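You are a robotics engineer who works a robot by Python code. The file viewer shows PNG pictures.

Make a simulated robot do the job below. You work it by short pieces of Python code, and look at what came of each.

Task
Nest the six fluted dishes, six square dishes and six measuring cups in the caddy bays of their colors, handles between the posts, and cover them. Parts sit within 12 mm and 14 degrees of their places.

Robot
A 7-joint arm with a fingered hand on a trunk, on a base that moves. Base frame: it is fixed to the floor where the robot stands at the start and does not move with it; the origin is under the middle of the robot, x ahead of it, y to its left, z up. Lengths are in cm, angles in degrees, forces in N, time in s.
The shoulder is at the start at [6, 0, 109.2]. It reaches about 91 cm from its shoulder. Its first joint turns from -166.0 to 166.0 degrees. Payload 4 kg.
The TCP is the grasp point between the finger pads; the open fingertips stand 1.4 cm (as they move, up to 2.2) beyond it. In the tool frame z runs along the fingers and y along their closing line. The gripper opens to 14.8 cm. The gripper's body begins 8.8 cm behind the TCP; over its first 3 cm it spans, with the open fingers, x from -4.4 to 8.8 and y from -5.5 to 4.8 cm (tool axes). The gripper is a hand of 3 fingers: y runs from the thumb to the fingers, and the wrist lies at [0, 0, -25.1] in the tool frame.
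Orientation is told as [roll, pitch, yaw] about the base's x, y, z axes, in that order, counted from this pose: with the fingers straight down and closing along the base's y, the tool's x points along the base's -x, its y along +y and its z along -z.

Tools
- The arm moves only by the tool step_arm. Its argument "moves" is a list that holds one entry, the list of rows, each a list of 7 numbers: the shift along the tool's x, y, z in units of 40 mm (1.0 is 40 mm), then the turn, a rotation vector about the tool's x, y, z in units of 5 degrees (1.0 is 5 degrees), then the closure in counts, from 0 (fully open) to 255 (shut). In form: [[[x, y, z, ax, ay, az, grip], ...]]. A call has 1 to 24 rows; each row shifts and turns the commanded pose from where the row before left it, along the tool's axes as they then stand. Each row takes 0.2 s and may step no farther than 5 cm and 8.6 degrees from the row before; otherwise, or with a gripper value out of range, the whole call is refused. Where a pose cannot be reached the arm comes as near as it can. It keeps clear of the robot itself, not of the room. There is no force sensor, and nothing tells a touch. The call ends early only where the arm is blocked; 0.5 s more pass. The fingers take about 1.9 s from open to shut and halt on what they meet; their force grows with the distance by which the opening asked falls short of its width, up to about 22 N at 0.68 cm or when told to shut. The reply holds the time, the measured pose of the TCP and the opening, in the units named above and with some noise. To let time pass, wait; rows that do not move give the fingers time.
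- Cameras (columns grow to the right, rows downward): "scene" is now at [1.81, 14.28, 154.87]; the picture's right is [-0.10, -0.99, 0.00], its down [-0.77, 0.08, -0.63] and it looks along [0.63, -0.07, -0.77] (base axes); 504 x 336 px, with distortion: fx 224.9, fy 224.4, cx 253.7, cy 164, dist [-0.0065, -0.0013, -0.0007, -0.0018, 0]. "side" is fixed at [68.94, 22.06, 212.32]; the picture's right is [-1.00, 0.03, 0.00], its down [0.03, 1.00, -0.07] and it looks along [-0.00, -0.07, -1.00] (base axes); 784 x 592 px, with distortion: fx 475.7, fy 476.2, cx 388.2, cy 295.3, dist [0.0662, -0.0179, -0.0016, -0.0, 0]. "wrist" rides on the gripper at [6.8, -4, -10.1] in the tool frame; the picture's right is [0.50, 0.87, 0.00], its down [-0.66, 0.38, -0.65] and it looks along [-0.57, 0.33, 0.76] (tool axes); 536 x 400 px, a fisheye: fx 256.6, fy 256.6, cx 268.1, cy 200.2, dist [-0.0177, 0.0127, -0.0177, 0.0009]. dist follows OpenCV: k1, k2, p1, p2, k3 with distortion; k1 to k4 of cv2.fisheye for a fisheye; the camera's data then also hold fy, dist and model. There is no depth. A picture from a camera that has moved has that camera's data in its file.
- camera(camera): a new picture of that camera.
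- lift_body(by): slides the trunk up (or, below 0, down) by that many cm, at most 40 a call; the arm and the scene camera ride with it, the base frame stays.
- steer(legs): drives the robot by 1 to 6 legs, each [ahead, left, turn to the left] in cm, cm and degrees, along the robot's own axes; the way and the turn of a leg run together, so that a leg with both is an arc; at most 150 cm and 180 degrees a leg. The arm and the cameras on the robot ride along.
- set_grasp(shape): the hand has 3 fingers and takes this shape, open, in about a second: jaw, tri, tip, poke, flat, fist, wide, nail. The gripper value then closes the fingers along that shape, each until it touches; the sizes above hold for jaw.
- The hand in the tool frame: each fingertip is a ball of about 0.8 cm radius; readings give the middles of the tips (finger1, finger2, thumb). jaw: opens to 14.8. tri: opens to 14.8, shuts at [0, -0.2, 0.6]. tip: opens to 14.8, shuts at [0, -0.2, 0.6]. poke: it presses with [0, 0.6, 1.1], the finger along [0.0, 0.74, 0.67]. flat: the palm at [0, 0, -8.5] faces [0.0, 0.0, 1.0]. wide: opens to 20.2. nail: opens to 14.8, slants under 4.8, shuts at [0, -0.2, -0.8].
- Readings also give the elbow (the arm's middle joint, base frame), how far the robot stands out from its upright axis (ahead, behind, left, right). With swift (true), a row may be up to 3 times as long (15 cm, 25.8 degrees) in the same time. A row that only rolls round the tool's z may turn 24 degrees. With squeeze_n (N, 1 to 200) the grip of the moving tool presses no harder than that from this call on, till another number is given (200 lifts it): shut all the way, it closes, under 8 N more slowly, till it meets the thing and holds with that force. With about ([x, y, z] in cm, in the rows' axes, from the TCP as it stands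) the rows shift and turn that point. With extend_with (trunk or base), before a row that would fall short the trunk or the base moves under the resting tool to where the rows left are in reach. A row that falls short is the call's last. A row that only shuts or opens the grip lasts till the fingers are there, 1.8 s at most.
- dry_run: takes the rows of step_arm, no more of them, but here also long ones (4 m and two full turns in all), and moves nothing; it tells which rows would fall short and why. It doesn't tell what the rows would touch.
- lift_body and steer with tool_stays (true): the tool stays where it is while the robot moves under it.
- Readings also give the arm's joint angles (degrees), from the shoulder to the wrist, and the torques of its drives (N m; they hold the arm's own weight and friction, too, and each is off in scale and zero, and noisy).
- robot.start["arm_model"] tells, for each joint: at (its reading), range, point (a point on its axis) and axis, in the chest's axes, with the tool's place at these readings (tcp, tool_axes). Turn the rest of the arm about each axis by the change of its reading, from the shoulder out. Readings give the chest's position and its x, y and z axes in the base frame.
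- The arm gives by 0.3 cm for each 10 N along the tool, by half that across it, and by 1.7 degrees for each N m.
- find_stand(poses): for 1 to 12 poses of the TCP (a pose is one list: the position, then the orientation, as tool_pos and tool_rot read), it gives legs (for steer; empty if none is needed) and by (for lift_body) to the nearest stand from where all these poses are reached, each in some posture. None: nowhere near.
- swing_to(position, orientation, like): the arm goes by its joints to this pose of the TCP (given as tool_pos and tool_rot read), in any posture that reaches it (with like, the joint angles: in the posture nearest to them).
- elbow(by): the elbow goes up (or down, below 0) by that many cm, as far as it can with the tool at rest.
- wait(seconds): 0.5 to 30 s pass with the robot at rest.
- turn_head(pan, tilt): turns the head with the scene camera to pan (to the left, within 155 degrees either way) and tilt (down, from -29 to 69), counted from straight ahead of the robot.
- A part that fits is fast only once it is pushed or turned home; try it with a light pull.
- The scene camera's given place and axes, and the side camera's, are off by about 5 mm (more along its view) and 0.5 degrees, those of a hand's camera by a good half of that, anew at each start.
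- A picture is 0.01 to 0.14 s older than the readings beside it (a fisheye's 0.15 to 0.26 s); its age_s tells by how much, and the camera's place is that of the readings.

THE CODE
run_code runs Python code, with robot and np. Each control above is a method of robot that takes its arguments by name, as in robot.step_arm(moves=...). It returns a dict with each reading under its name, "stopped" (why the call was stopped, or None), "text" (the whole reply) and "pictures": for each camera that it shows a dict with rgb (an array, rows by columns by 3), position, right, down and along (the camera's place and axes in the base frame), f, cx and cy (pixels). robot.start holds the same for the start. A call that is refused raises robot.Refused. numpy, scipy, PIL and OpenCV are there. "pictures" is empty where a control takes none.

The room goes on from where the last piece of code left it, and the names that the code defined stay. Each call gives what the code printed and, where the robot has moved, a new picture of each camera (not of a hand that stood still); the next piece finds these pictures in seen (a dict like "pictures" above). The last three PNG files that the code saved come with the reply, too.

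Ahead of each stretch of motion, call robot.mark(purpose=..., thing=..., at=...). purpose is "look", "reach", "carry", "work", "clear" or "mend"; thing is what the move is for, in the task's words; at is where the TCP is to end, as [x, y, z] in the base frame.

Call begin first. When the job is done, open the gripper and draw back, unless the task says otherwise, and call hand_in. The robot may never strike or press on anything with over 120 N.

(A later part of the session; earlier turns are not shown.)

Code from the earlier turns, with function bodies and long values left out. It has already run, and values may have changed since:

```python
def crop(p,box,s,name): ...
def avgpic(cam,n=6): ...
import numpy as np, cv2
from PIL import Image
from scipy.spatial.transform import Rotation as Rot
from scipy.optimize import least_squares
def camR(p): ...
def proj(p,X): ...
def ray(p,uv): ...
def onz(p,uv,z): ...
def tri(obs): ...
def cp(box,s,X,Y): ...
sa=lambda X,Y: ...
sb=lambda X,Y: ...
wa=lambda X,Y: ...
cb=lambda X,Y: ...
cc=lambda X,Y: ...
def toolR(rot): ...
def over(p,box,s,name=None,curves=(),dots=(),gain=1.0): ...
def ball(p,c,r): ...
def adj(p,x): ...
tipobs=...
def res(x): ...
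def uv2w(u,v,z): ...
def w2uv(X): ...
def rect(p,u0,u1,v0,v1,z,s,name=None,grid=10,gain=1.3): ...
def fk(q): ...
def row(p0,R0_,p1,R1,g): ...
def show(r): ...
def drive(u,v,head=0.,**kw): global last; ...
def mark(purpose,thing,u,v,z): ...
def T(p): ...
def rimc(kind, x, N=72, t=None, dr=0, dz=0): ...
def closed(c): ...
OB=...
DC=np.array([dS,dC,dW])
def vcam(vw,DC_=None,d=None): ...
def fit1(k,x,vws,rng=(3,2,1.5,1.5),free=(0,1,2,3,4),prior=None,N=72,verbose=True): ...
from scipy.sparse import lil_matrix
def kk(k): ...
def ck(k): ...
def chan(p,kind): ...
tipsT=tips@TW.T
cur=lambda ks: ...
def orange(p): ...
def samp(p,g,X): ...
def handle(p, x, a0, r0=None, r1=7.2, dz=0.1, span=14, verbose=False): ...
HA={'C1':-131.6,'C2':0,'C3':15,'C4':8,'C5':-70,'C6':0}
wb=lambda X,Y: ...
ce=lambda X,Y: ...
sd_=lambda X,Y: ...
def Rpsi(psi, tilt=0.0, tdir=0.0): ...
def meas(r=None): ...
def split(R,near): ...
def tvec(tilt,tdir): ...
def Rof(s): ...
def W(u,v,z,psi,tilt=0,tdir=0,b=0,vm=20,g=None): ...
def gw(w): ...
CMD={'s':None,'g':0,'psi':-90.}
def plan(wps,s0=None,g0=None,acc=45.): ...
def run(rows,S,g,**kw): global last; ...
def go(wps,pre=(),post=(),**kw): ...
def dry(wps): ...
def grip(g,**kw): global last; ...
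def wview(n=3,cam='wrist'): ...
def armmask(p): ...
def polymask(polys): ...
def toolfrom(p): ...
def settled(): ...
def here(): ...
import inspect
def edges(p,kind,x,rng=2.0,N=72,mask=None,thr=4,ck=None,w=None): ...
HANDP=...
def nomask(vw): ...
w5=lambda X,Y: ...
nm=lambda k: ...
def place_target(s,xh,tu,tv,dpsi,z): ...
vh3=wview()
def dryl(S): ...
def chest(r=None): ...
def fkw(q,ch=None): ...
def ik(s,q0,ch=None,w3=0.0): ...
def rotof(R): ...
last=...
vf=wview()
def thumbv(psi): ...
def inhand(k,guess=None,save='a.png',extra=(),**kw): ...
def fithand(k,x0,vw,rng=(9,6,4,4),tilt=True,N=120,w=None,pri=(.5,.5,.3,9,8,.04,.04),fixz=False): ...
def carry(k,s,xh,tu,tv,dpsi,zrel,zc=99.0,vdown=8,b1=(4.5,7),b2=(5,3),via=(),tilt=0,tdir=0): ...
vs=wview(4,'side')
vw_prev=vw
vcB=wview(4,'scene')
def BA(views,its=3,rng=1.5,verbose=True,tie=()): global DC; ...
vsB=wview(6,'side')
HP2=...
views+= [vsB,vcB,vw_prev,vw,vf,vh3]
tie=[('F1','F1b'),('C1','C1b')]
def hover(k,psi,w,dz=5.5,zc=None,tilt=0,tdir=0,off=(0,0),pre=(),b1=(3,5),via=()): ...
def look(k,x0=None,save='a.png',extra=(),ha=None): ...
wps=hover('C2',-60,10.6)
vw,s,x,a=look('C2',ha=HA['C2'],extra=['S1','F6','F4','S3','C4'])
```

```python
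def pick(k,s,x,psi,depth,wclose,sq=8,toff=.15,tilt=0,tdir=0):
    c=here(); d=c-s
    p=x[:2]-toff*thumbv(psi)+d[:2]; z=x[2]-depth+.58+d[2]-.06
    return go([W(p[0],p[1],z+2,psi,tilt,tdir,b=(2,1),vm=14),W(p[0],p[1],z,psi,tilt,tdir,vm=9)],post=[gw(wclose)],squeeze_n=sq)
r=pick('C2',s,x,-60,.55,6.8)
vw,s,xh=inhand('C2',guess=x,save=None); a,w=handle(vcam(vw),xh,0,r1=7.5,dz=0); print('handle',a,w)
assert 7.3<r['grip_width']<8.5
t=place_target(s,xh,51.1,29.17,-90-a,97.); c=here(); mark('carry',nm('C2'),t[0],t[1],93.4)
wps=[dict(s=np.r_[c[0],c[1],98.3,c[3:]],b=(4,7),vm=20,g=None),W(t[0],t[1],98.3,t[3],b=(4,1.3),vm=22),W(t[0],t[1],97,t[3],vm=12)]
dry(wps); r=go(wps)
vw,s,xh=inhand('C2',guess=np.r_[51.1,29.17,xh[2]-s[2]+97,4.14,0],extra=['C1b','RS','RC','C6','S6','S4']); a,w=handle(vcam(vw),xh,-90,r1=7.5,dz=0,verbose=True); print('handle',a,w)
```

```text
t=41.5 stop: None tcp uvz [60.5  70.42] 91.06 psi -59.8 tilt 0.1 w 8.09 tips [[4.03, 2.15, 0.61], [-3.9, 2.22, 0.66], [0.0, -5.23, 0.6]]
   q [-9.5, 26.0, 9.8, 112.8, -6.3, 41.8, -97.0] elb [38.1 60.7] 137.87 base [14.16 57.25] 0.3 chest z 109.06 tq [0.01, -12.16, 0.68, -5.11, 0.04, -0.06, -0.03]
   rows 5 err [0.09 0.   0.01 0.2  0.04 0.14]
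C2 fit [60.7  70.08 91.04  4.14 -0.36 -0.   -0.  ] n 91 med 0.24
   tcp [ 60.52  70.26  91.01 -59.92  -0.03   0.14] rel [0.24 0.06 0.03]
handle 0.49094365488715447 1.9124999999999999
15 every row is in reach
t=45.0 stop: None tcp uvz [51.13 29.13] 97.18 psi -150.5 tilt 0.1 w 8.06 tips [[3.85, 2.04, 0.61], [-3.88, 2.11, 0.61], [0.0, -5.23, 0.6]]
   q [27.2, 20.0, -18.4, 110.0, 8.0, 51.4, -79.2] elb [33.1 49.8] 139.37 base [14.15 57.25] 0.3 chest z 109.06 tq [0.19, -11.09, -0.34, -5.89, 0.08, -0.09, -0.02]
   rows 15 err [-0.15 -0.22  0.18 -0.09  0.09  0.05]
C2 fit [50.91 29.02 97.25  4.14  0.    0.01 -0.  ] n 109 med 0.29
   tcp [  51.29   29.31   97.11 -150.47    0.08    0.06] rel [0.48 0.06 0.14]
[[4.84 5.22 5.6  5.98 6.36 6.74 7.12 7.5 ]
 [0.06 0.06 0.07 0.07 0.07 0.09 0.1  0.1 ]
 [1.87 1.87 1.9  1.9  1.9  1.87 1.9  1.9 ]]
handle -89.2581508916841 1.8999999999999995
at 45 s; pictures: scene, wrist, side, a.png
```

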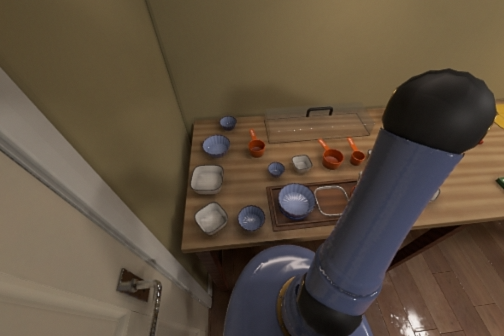

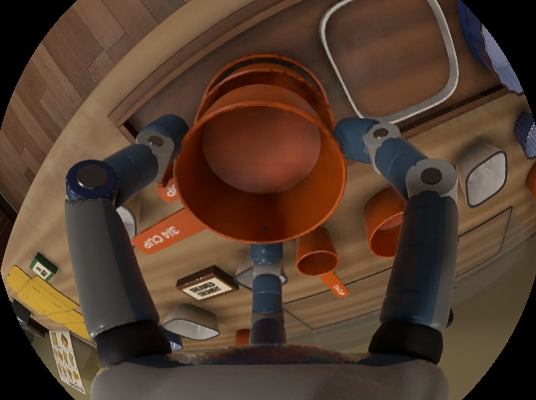

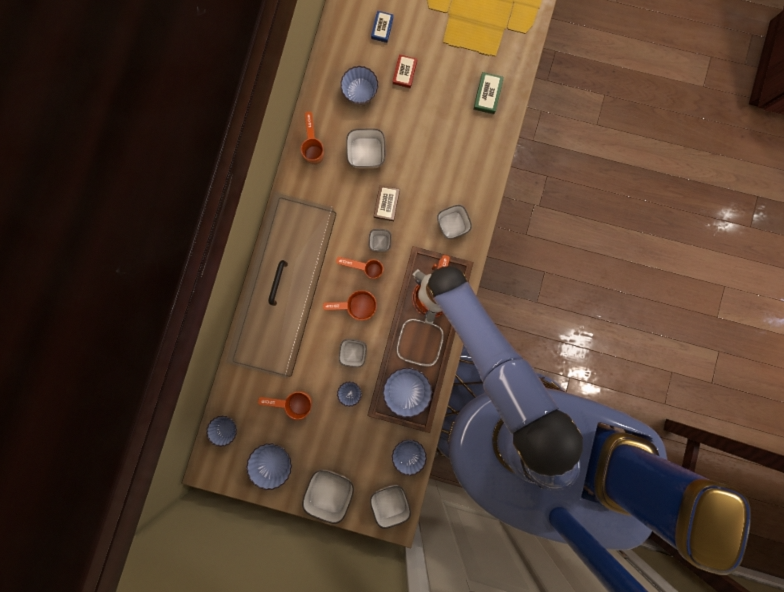

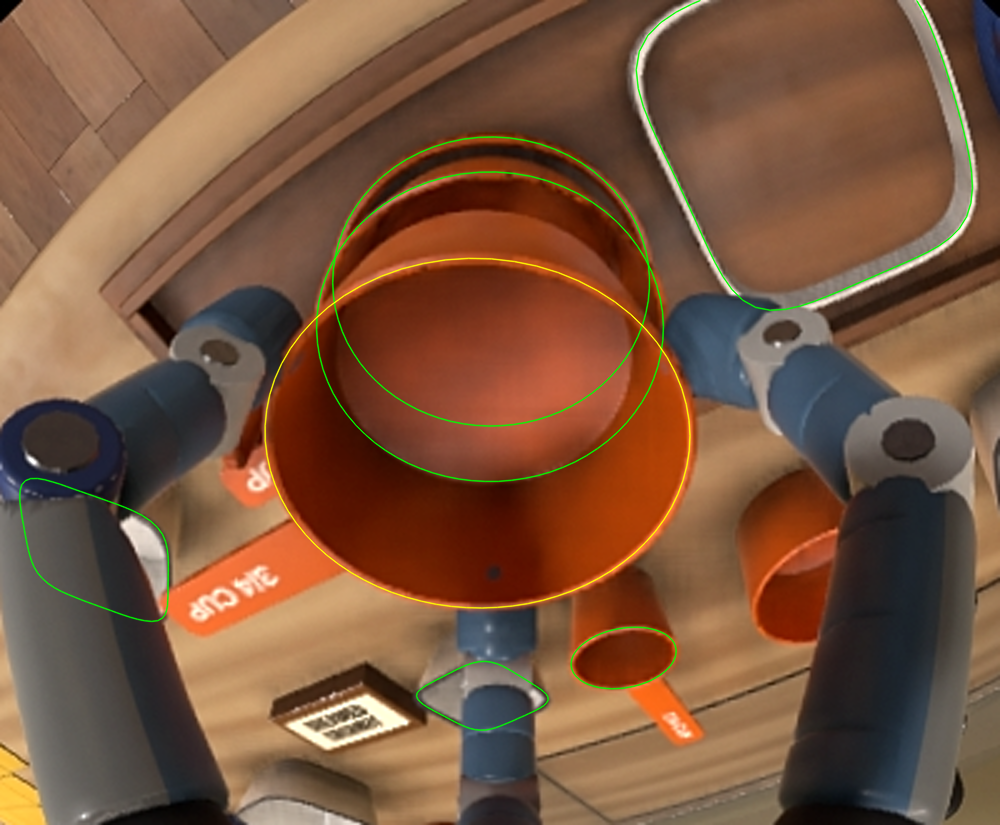

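```python
def heldmask(vw,k,xh,H=4.2,ha=None,dR=.5):
    c=vcam(vw); P=np.r_[proj(c,rimc(k[0],xh,dr=.25)),proj(c,rimc(k[0],xh,dr=-dR,dz=-H))]
    polys=[cv2.convexHull(np.float32(P))[:,0]]
    if ha is not None:
        d=thumbv(ha); n=np.array([-d[1],d[0]]); polys.append(proj(c,np.array([np.r_[xh[:2]+r*d+sg*1.15*n,xh[2]] for r,sg in [(1,1),(6,1),(10.5,1),(10.5,-1),(6,-1),(1,-1)]])))
    return polys
def fingermask(vw,r=None):
    r=r or last; c=vcam(vw); t,R=toolfrom(vw['p']); polys=[HANDP[3]]
    knee=[(437,180),(266,300),(90,180)]; kr=[30,18,30]
    base=[[(365,345),(450,345),(470,190)],[(250,360),(286,360)],[(175,345),(85,345),(58,190)]]
    for i,tp in enumerate(r['fingertips']):
        B=proj(c,ball(c,t+R@np.array(tp),1.35)); a=np.linspace(0,6.3,12); K=np.array(knee[i])+kr[i]*np.stack([np.cos(a),np.sin(a)],1)
        polys+=[cv2.convexHull(np.float32(np.r_[B,K]))[:,0],cv2.convexHull(np.float32(np.r_[K,base[i]]))[:,0]]
    return polys
def localize(vw,ks,polys,rng=(5,3,2),verbose=True):
    m0=polymask(polys); m=lambda uv:m0(uv)&(np.hypot(uv[:,0]-268,uv[:,1]-200)<255); vw['d']=np.zeros(6)
    for rg in rng:
        c=vcam(vw); E=[]
        for k in ks:
            d=np.linalg.norm(OB[k][:3]-c['position']); w=np.round(np.clip((.14 if kk(k)=='C' else .2)*256/d,1.5,4.5)*4)/4
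            t,e,n=edges(c,kk(k),OB[k],rg,90,mask=m,ck=ck(k),w=w,thr=3)
            if len(t)>4: E.append((k,t,e,n,1.6 if k[0]=='F' else .8))
        def f(d):
            c=vcam(vw,d=d); r=[np.sum((proj(c,rimc(kk(k),OB[k],t=t))-e)*n,1)/sg for k,t,e,n,sg in E]
            r=np.concatenate(r); return np.r_[np.sign(r)*np.sqrt(np.log1p(r**2)),d/np.array([.25]*3+[.1]*3)]
        s_=least_squares(f,vw['d']); vw['d']=s_.x
    if verbose: print('   loc',[(e[0],len(e[1])) for e in E],'shift',(camR(vw['p']).T@vw['d'][:3]).round(2),vw['d'][3:].round(2),'med',np.median(np.abs(s_.fun)).round(2))
def aim(k,guess,ks,ha=None,H=4.2,dR=.5,save='a.png',vw=None):
    vw=vw or wview(); vw['d']=np.zeros(6); s=settled(); xh=fithand(k,guess,vw)
    localize(vw,ks,fingermask(vw)+heldmask(vw,k,xh,H,ha,dR))
    xh=fithand(k,xh,vw); a=None; cv_=[(closed(rimc(k[0],xh)),(255,255,0))]
    if ha is not None:
        a,w=handle(vcam(vw),xh,ha,r1=7.5,dz=0); a,w=handle(vcam(vw),xh,a,r1=7.5,dz=0); print('   handle',round(a,2),round(w,2))
        cv_.append((np.array([[xh[0]+r*np.cos(np.radians(a)),xh[1]+r*np.sin(np.radians(a)),xh[2]] for r in np.linspace(xh[3],9.5,8)]),(255,255,0)))
    st_=s.copy(); st_[:3]+=camR(vw['p']).T@vw['d'][:3]
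    print('   tcp',s.round(2),'true',st_[:3].round(2),'rel',Rot.from_euler('z',-s[3],degrees=True).apply(xh[:3]-st_[:3]).round(2))
    if save: over(vcam(vw),(40,0,496,350),2.2,save,cur(ks)+cv_,gain=1.3)
    return vw,st_,xh,a
def lower(st_,xh,tu,tv,dpsi,ztrue,vm=7,tilt=0,tdir=0):
    c=here(); t=place_target(st_,xh,tu,tv,dpsi,ztrue); t+=(c-st_)[:4]; t[2]-=.08
    zm=c[2]-min(1.5,(c[2]-t[2])*.45)
    return go([W(t[0],t[1],zm,t[3],tilt,tdir,b=(1,.7),vm=vm),W(t[0],t[1],t[2],t[3],tilt,tdir,vm=vm)])
vw,st_,xh,a=aim('C2',xh,['C1b','RS','RC','C6','C3','S5'],ha=-89.3,save=None)
r=lower(st_,xh,51.09,29.17,-90-a,91.9+1.5)
vw,st_,xh,a=aim('C2',np.r_[51.09,29.17,93.55,4.14,0],['C1b','RS','RC','C6','C3','S5'],ha=-90)
```

```text
C2 fit [50.91 29.02 97.25  4.14  0.    0.   -0.  ] n 109 med 0.27
   loc [('C1b', 33), ('RS', 62), ('RC', 39), ('C6', 80), ('C3', 36), ('S5', 72)] shift [-0.08 -0.01 -0.07] [ 0.08 -0.07  0.07] med 0.31
C2 fit [50.85 29.02 97.19  4.14  0.    0.01 -0.  ] n 109 med 0.28
   handle -89.16 1.9
   tcp [  51.29   29.31   97.11 -150.47    0.08    0.06] true [51.21 29.3  97.04] rel [0.46 0.07 0.16]
t=46.1 stop: None tcp uvz [51.51 29.43] 93.67 psi -151.3 tilt 0.3 w 8.06 tips [[3.99, 2.15, 0.57], [-3.82, 2.03, 0.51], [0.0, -5.23, 0.6]]
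   q [25.8, 23.6, -19.7, 112.2, 11.0, 45.6, -80.4] elb [34.9 49.1] 138.79 base [14.16 57.25] 0.3 chest z 109.05 tq [0.34, -8.41, -0.19, -2.22, -0.07, 0.4, -0.01]
   rows 4 err [-0.01 -0.06  0.39 -0.05 -0.22 -0.23]
C2 fit [51.15 29.21 93.78  4.14  0.    0.02  0.  ] n 107 med 0.2
   loc [('C1b', 23), ('RS', 41), ('RC', 35), ('C6', 79), ('C3', 20), ('S5', 77)] shift [-0.06 -0.02  0.07] [-0.31 -0.21  0.16] med 0.31
C2 fit [51.07 29.25 93.81  4.14  0.    0.01  0.01] n 108 med 0.21
   handle -94.27 2.96
   tcp [  51.53   29.5    93.67 -151.31   -0.19   -0.28] true [51.47 29.48 93.73] rel [0.46 0.   0.08]
at 46 s; pictures: scene, wrist, side, a.png
```

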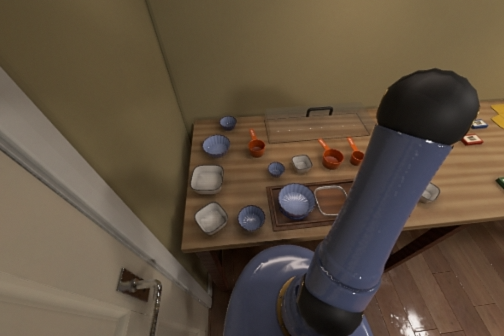

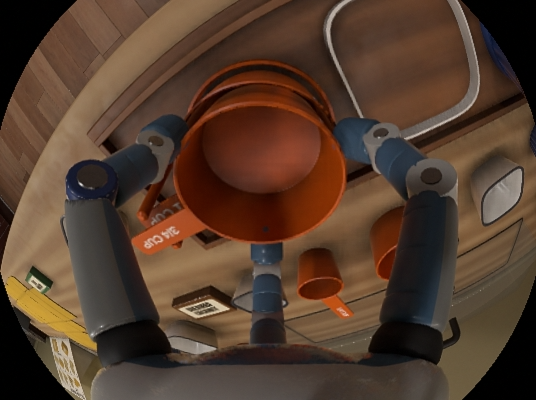

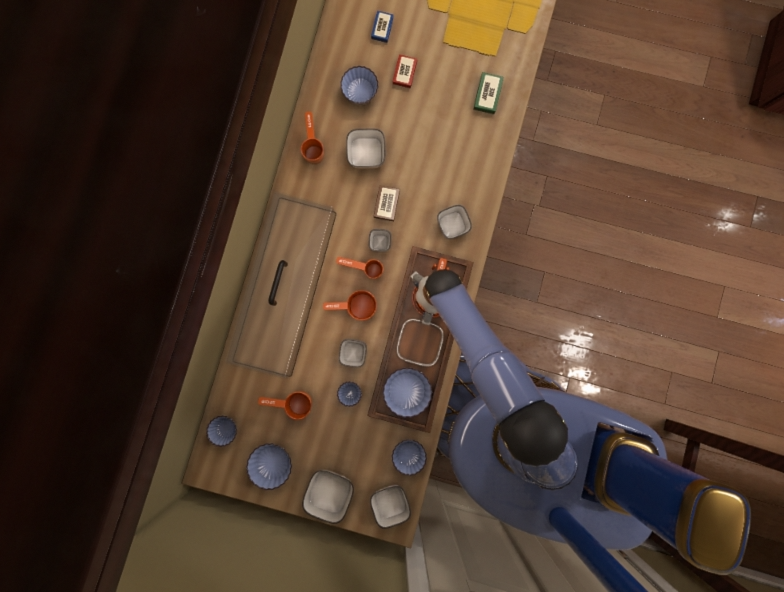

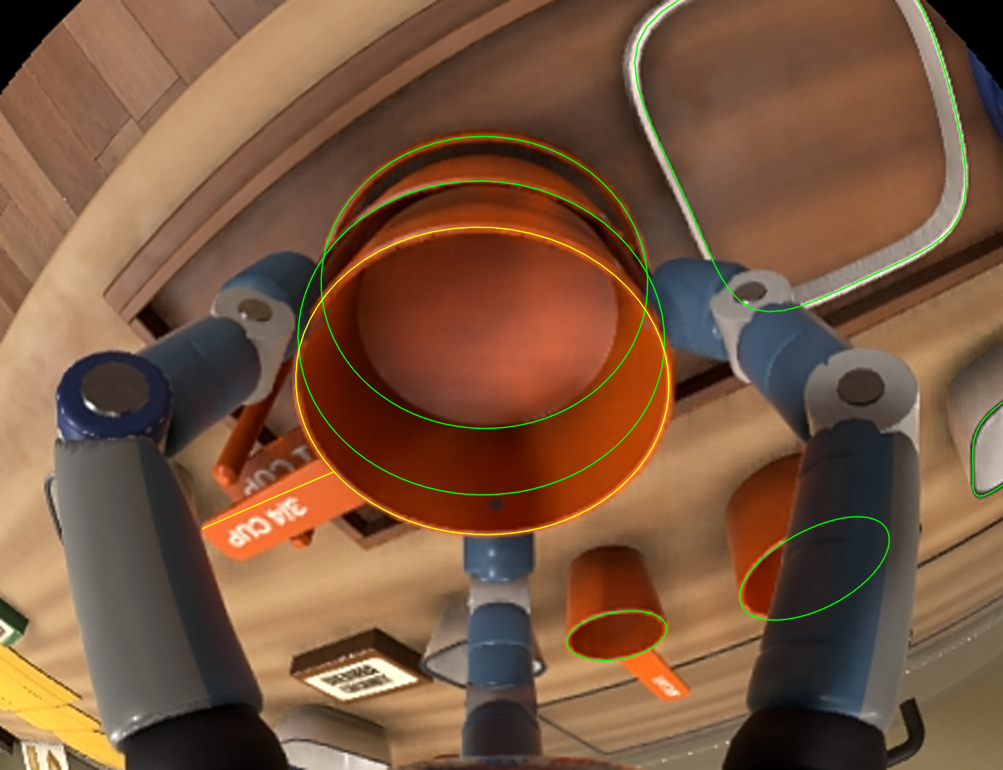

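```python
c=vcam(vw)
def cline(x,a,off,dz=0):
    d=thumbv(a); n=np.array([-d[1],d[0]]); return np.array([np.r_[x[:2]+r*d+off*n,x[2]+dz] for r in np.linspace(x[3],9.8,10)])
POST=[np.array([49.6,21.6,93.2]),np.array([52.72,21.6,93.2])]
over(c,(110,170,230,270),10,'a.png',[cline(xh,-90,.92),cline(xh,-90,-.92)]+[ball(c,p,.3) for p in POST],gain=1.5)
```

```text
at 46 s; pictures: a.png
```

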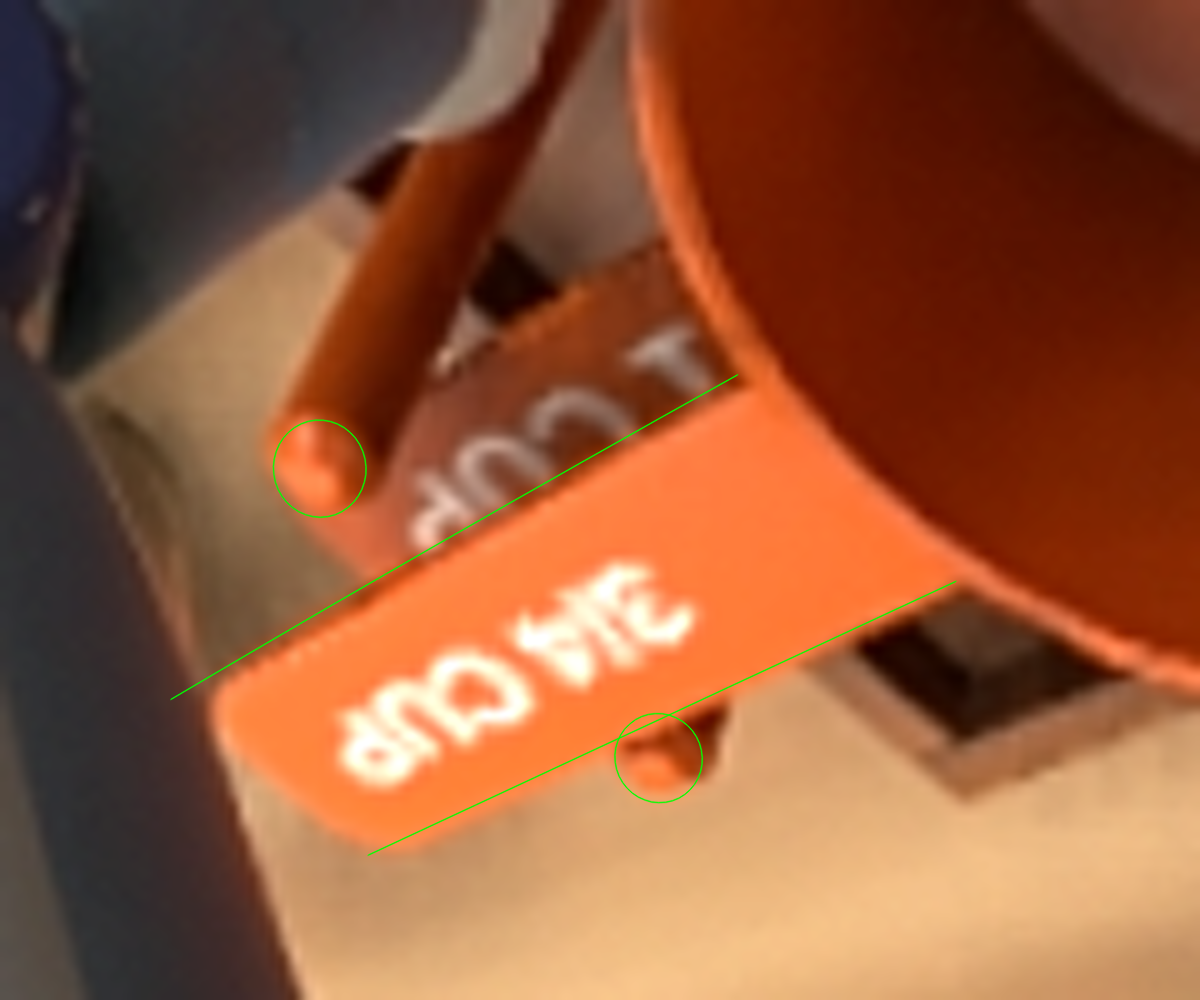

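```python
def release(k,w,up=0.):
    global last
    c=CMD['s'].copy(); mark('clear',nm(k),c[0],c[1],c[2]+up); rows=[]
    if up:
        c2=c.copy(); c2[2]+=up; rows.append(row(c[:3],Rof(c),c2[:3],Rof(c2),CMD['g'])); c=c2
    rows.append([0]*6+[gw(w)]); return run(rows,np.array([c]),gw(w))
r=release('C2',9.7,up=.35)
vw=wview(); x=fithand('C2',np.r_[51.09,29.17,92.2,4.14,0],vw)
over(vcam(vw),(40,0,496,350),2.2,'a.png',cur(['C1b','RS'])+[(closed(rimc('C',x)),(255,255,0))],gain=1.3)
```

```text
t=47.5 stop: None tcp uvz [51.52 29.37] 93.78 psi -151.2 tilt 0.1 w 9.66 tips [[5.04, 2.75, 0.59], [-4.9, 2.76, 0.63], [-0.01, -5.8, 0.61]]
   q [25.8, 23.6, -19.7, 112.1, 10.8, 46.1, -80.2] elb [34.9 48.9] 138.46 base [14.16 57.25] 0.3 chest z 109.02 tq [-0.1, -11.52, -0.87, -5.49, -0.01, 0.01, 0.04]
   rows 2 err [-0.01 -0.12  0.15  0.05  0.14 -0.04]
C2 fit [51.13 29.36 92.14  4.14  0.   -0.    0.01] n 112 med 0.16
at 48 s; pictures: scene, wrist, side, a.png
```

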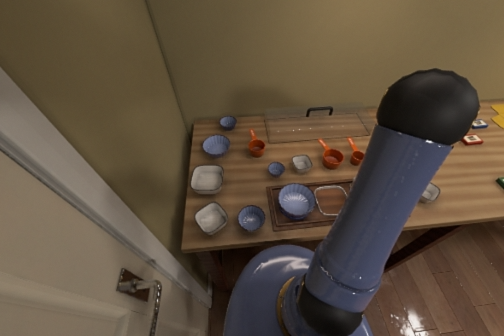

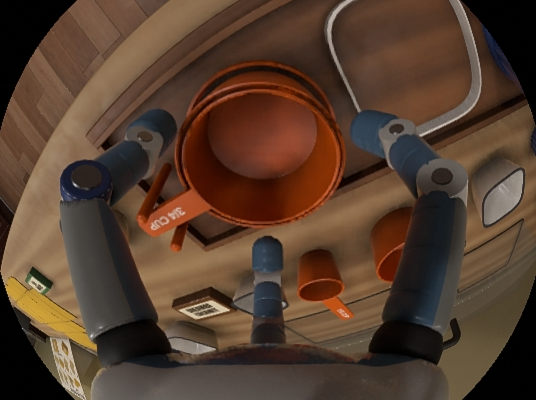

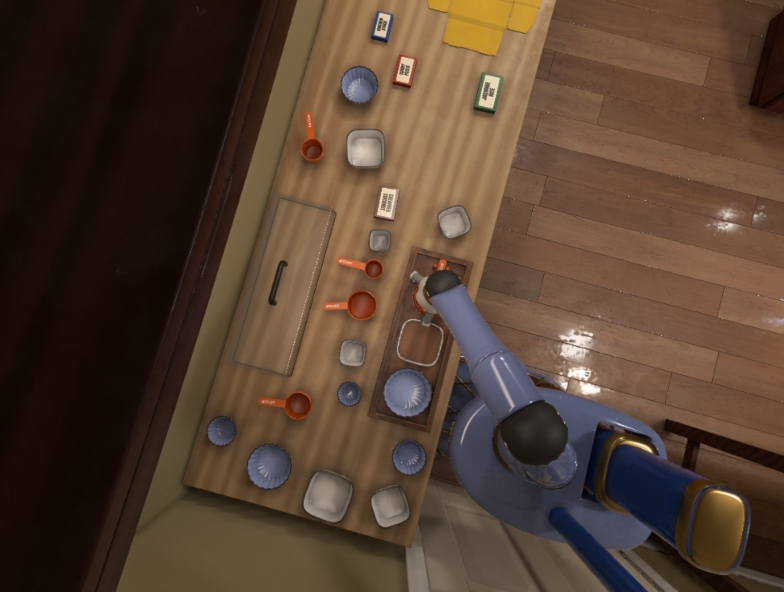

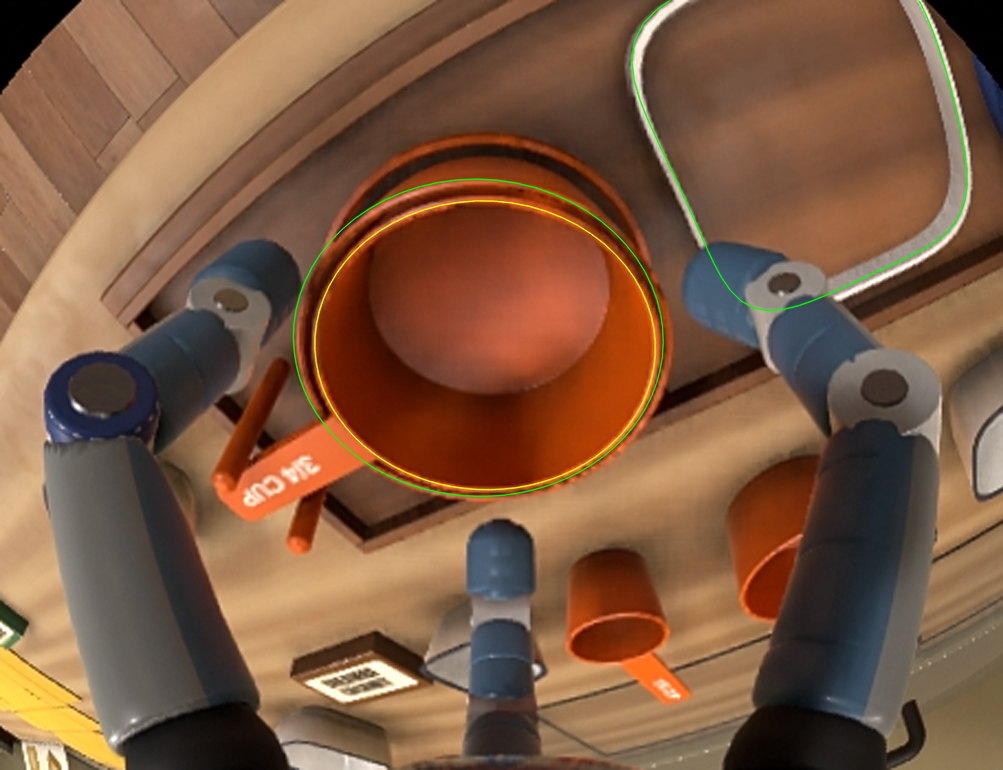

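```python
def side_fit(k,x0,free=(0,1),vs=None,rng=(2,1.5,1.2)):
    vs=vs or wview(5,'side'); x=fit1(k,x0,[vs],free=free,rng=rng); return x,vs
wps=hover('C3',-162.8,9.7,zc=96.8,b1=(2.5,4)); dry(wps); r=go(wps)
vw,s,x,a=look('C3',ha=HA['C3'],extra=['S5','C6','RS','C1b','F6'])
xs,vs=side_fit('C2',np.r_[51.1,29.25,92.15,4.14,0],rng=(1,1,1))
over(vcam(vs),(400,245,470,325),10,'b.png',[closed(rimc('C',xs))],gain=1.3)
```

```text
7 every row is in reach
t=49.4 stop: None tcp uvz [68.09 35.96] 96.52 psi -162.9 tilt 0.3 w 9.7 tips [[5.04, 2.75, 0.59], [-4.9, 2.76, 0.63], [0.03, -5.69, 0.67]]
   q [12.3, 36.6, -17.8, 84.3, 11.8, 61.0, -49.8] elb [42.7 51.5] 134.14 base [14.15 57.25] 0.3 chest z 109.02 tq [-0.44, -16.0, -0.73, -5.85, 0.08, -0.1, 0.03]
   rows 7 err [ 0.08  0.07  0.   -0.1  -0.25  0.13]
C3 fit [68.35 35.85 90.7   3.75  0.57  0.    0.  ] n 112 med 0.22
   tcp [  68.34   36.08   96.46 -162.72   -0.03    0.05] d [ 0.34 -0.05 -0.31  0.    0.  ]
   handle 17.49 1.88
C2 [50.9  29.46 92.15  4.14  0.  ] [56] med 0.11
at 49 s; pictures: scene, wrist, side, a.png, b.png
```

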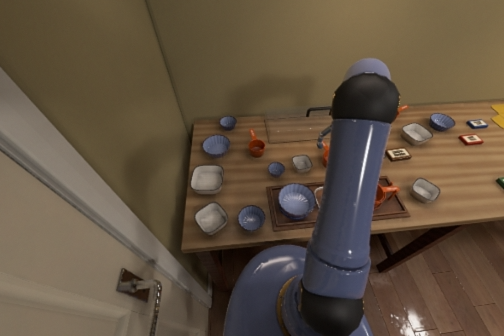

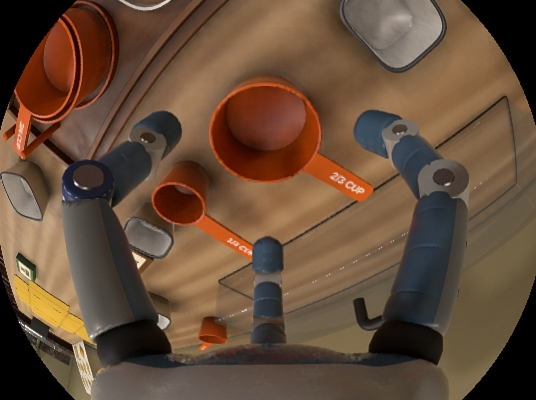

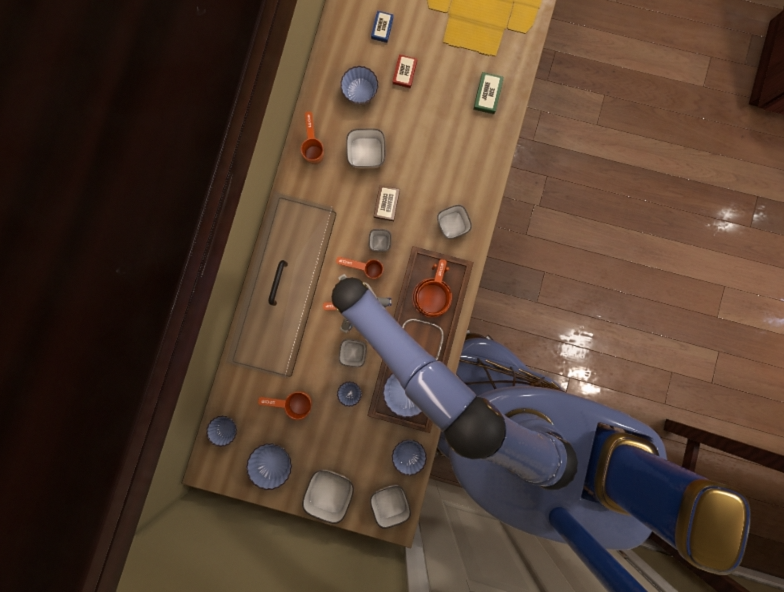

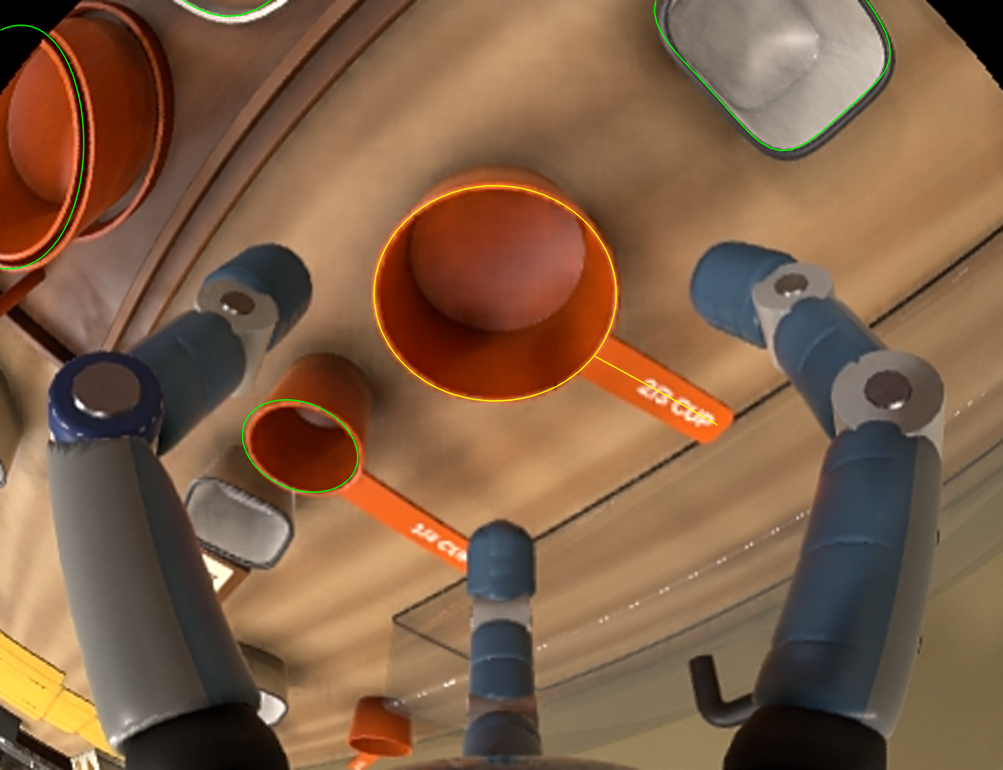

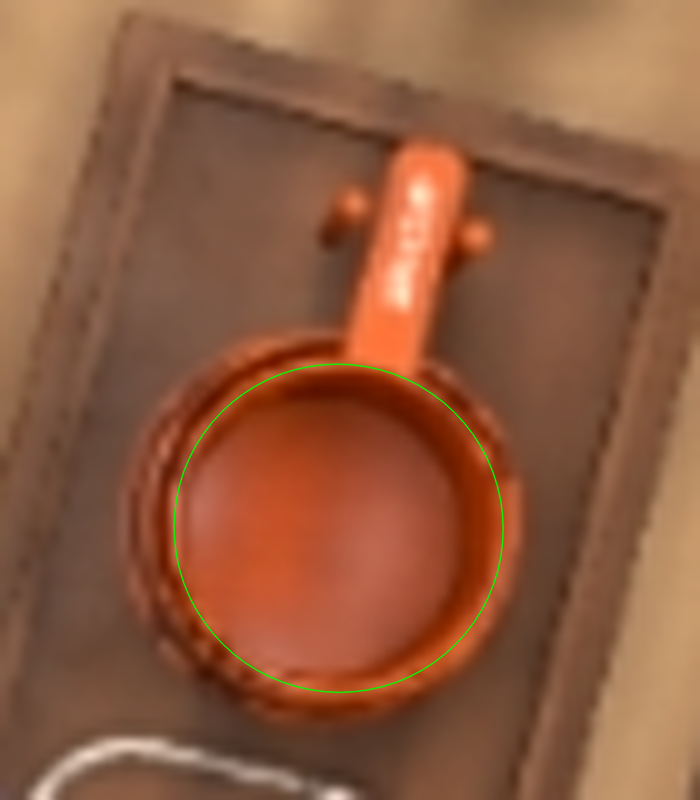

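```python
OB['C2b']=np.r_[51.0,29.36,92.15,4.14,0]
def to_hover(k,s,xh,tu,tv,dpsi,zh,zc,zend,b1=(4,7),via=(),tilt=0,tdir=0):
    t=place_target(s,xh,tu,tv,dpsi,zh); c=here(); mark('carry',nm(k),t[0],t[1],zend)
    wps=[dict(s=np.r_[c[0],c[1],zc,c[3:]],b=b1,vm=20,g=None)]+list(via)
    if zc-zh>.5: wps+=[W(t[0],t[1],zc,t[3],tilt,tdir,b=(4,zc-zh),vm=22),W(t[0],t[1],zh,t[3],tilt,tdir,vm=12)]
    else: wps+=[W(t[0],t[1],zh,t[3],tilt,tdir,vm=22)]
    return wps
def pickw(r,lo,hi): assert r['stopped'] is None and lo<r['grip_width']<hi, r['grip_width']
r=pick('C3',s,x,-162.6,.55,6.0,toff=.35); pickw(r,6.7,7.8)
vw,s,xh=inhand('C3',guess=x,save=None); a,w=handle(vcam(vw),xh,17.3,r1=7.5,dz=0); print('handle',a,w); hrel=a-s[3]
wps=to_hover('C3',s,xh,51.05,29.27,-90-a,97.3,97.3,94,b1=(2.5,5)); S=dry(wps); print(S[:,:4].round(1).T)
```

```text
t=51.6 stop: None tcp uvz [68.47 35.75] 90.73 psi -162.8 tilt 0.3 w 7.01 tips [[3.74, 2.15, 0.6], [-3.48, 2.06, 0.59], [-0.02, -4.34, 0.57]]
   q [13.4, 41.4, -16.3, 86.6, 13.1, 53.8, -50.8] elb [44.6 50.7] 132.01 base [14.16 57.25] 0.3 chest z 109.02 tq [-0.09, -16.07, -1.17, -5.7, 0.03, -0.06, 0.02]
   rows 5 err [-0.22 -0.2   0.06 -0.2  -0.25  0.13]
C3 fit [68.55 35.75 90.94  3.75  0.57  0.01  0.  ] n 114 med 0.27
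   tcp [  68.52   35.81   90.89 -162.67   -0.16   -0.04] rel [-0.01  0.07  0.05]
handle 16.489771060552755 1.9249999999999998
17 every row is in reach
[[  68.7   68.7   68.7   67.8   66.5   65.2   63.9   62.6   61.3   60.    58.7   57.4   56.1   54.8   53.5   52.3   51.4   51.1]
 [  36.    36.    36.    35.6   35.1   34.6   34.1   33.6   33.2   32.7   32.2   31.7   31.2   30.7   30.2   29.7   29.4   29.3]
 [  90.7   91.7   94.5   97.1   97.3   97.3   97.3   97.3   97.3   97.3   97.3   97.3   97.3   97.3   97.3   97.3   97.3   97.3]
 [-162.6 -162.6 -162.6 -168.  -175.8 -183.7 -191.5 -199.4 -207.3 -215.2 -223.1 -230.9 -238.8 -246.7 -254.6 -262.2 -267.2 -269.2]]
at 52 s; pictures: scene, wrist, side
```

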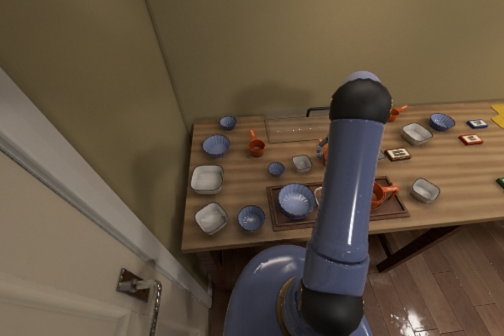

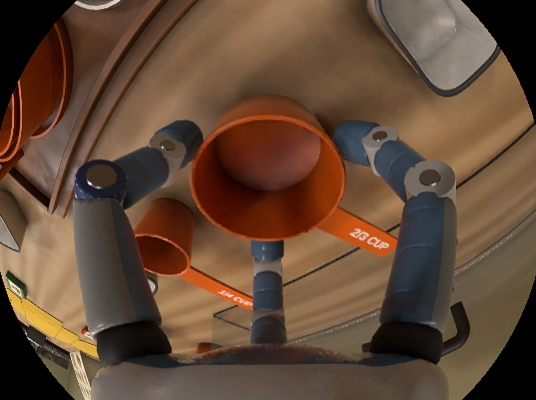

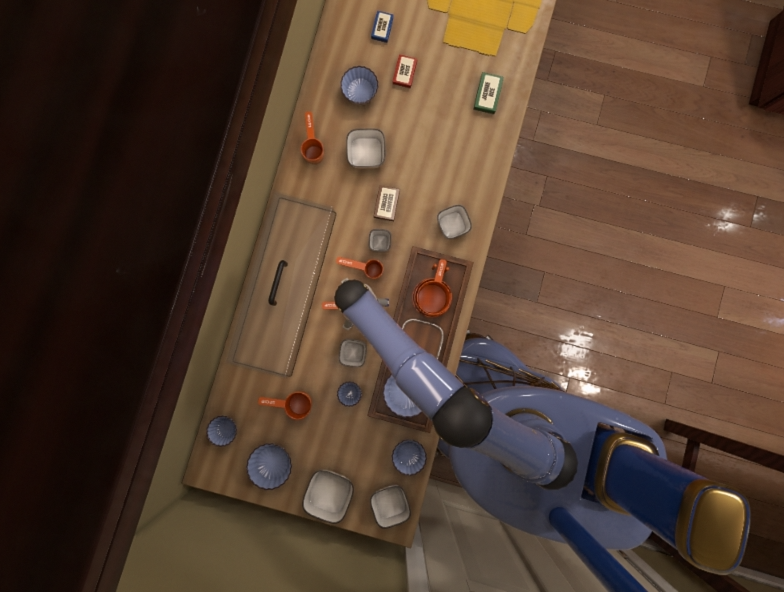

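```python
def here():
    s=settled(); c=CMD['s']
    if c is not None and np.abs(c-s)[:3].max()<.7 and np.abs(c-s)[3:].max()<1: return c+.25*(s-c)*np.array([1,1,1,1,.5,.5])
    return s
r=go(wps)
vw,st_,xh,a=aim('C3',np.r_[51.05,29.27,97.35,3.75,0],['C2b','RC','RS','C6','S4','S6'],ha=-90); print('pred handle',st_[3]+hrel+360)
```

```text
t=55.4 stop: None tcp uvz [50.87 29.06] 97.33 psi 90.8 tilt 0.1 w 6.93 tips [[3.67, 2.08, 0.65], [-3.48, 2.06, 0.59], [-0.02, -4.34, 0.57]]
   q [5.0, 24.9, -46.6, 110.4, 22.2, 54.1, 26.7] elb [36.6 53.5] 138.56 base [14.16 57.25] 0.3 chest z 109.02 tq [-0.45, -11.0, -2.45, -5.49, 0.0, 0.03, 0.03]
   rows 17 err [-0.25 -0.22  0.03 -0.05  0.1   0.1 ]
C3 fit [50.97 29.09 97.35  3.75  0.   -0.01 -0.01] n 109 med 0.34
   loc [('C2b', 34), ('RC', 41), ('RS', 66), ('C6', 13), ('S4', 9), ('S6', 34)] shift [0.06 0.19 0.04] [ 0.06 -0.27  0.47] med 0.54
C3 fit [51.04 29.23 97.39  3.75  0.   -0.01 -0.02] n 109 med 0.29
   handle -89.46 1.96
   tcp [  51.01   29.16   97.22 -269.      0.02   -0.04] true [51.07 29.36 97.27] rel [-0.13  0.03  0.12]
pred handle 270.15154054467916
at 55 s; pictures: scene, wrist, side, a.png
```

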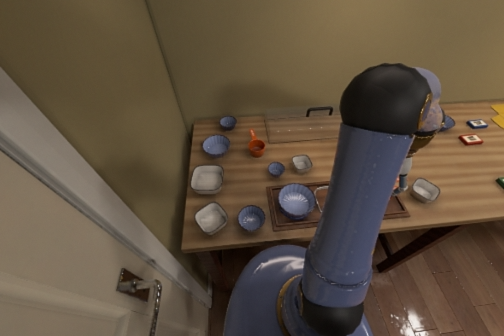

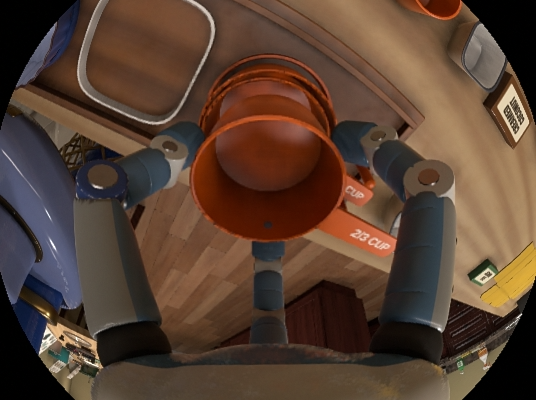

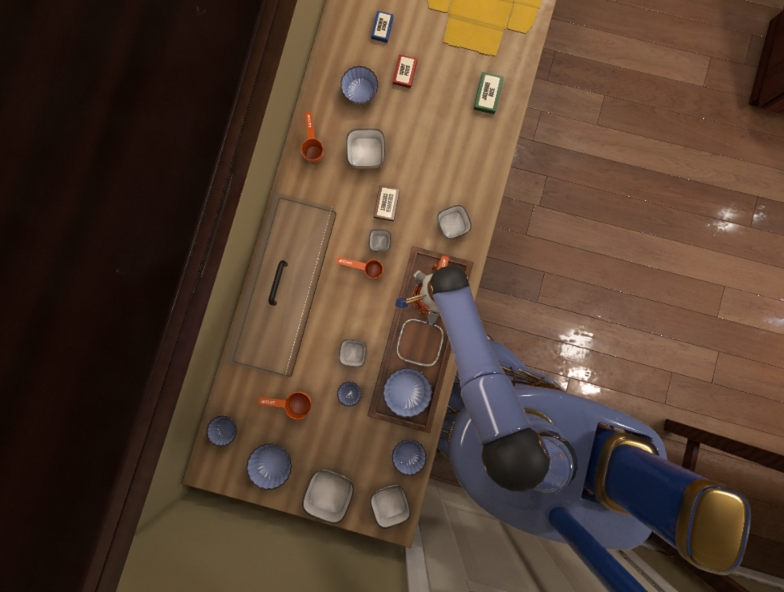

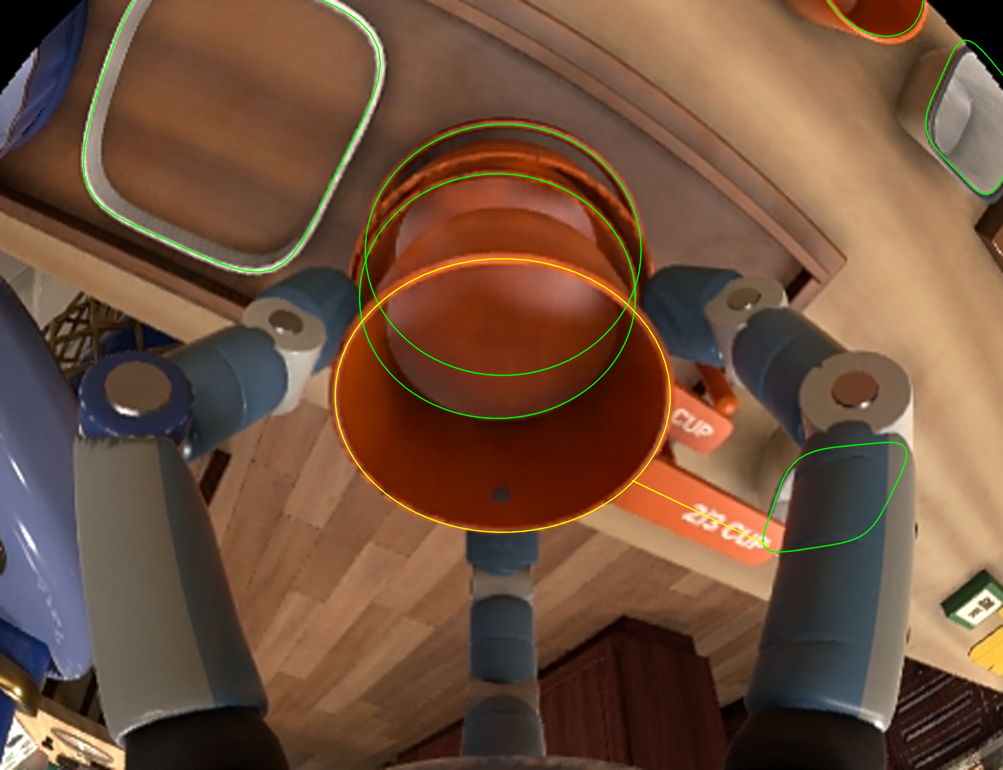

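```python
o1=over(vcam(vw),(185,40,350,150),8,None,[],gain=1.6); o2=over(vcam(vw),(185,40,350,150),8,None,cur(['C2b','RC','C1b']),gain=1.6)
Image.fromarray(np.r_[o1[:640],o2[:640]]).save('a.png')
```

```text
at 55 s; pictures: a.png
```

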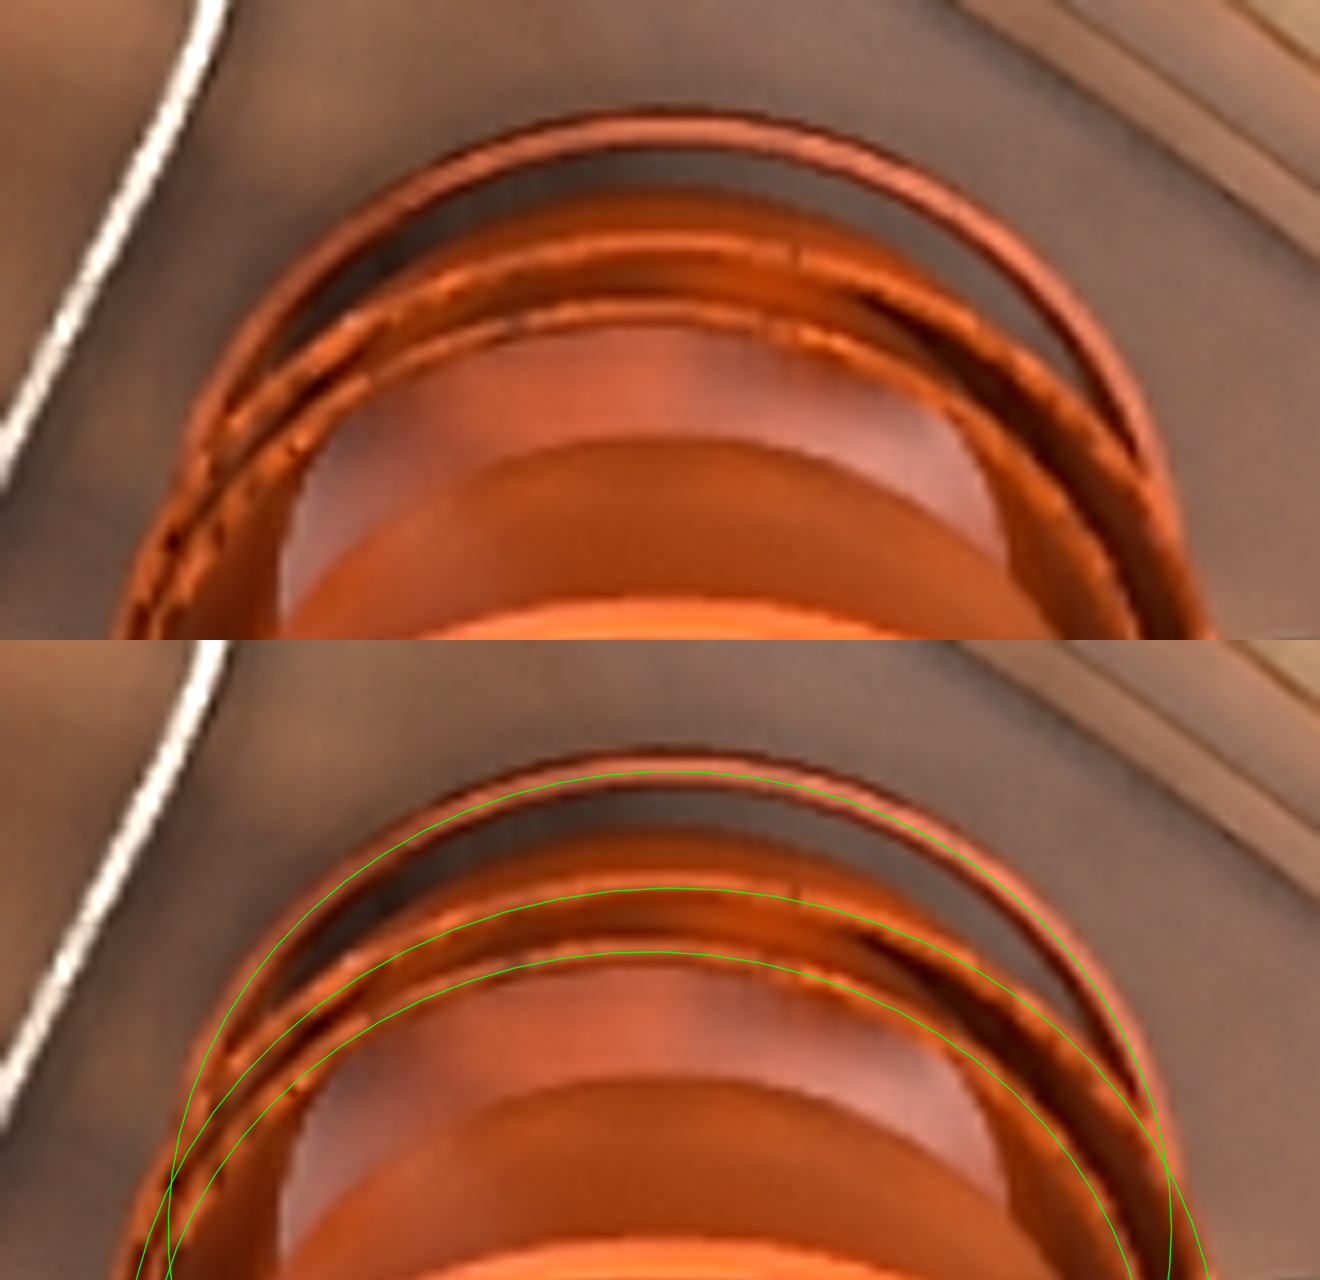

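```python
r=lower(st_,xh,51.06,29.3,.2,92.15+1.88)
vw,st_,xh,a=aim('C3',np.r_[51.06,29.3,94.15,3.75,0],['C2b','C1b','RC','RS'],ha=-89.5,save=None)
c=vcam(vw); over(c,(320,170,420,270),9,'a.png',[cline(xh,-89.3,.92),cline(xh,-89.3,-.92)]+[ball(c,p,.3) for p in POST],gain=1.5)
```

```text
t=56.5 stop: None tcp uvz [50.89 29.14] 94.0 psi 90.9 tilt 0.2 w 6.94 tips [[3.75, 2.11, 0.62], [-3.52, 2.09, 0.49], [-0.02, -4.34, 0.57]]
   q [7.1, 28.1, -44.1, 112.4, 25.3, 49.6, 24.3] elb [38.  52.8] 137.83 base [14.16 57.25] 0.3 chest z 109.03 tq [0.38, -9.89, -1.72, -4.33, 0.22, -0.08, -0.02]
   rows 3 err [-0.22 -0.18  0.04 -0.18  0.1   0.2 ]
C3 fit [51.06 29.07 94.3   3.75  0.   -0.02 -0.01] n 108 med 0.3
   loc [('C2b', 24), ('C1b', 23), ('RC', 36), ('RS', 45)] shift [-0.15  0.19 -0.23] [-0.09  0.19 -0.14] med 0.47
C3 fit [50.9  29.3  94.06  3.75  0.   -0.01 -0.01] n 108 med 0.28
   handle -84.91 3.08
   tcp [  51.09   29.1    94.16 -268.91    0.      0.23] true [50.94 29.29 93.93] rel [0.01 0.04 0.13]
at 56 s; pictures: scene, wrist, side, a.png
```

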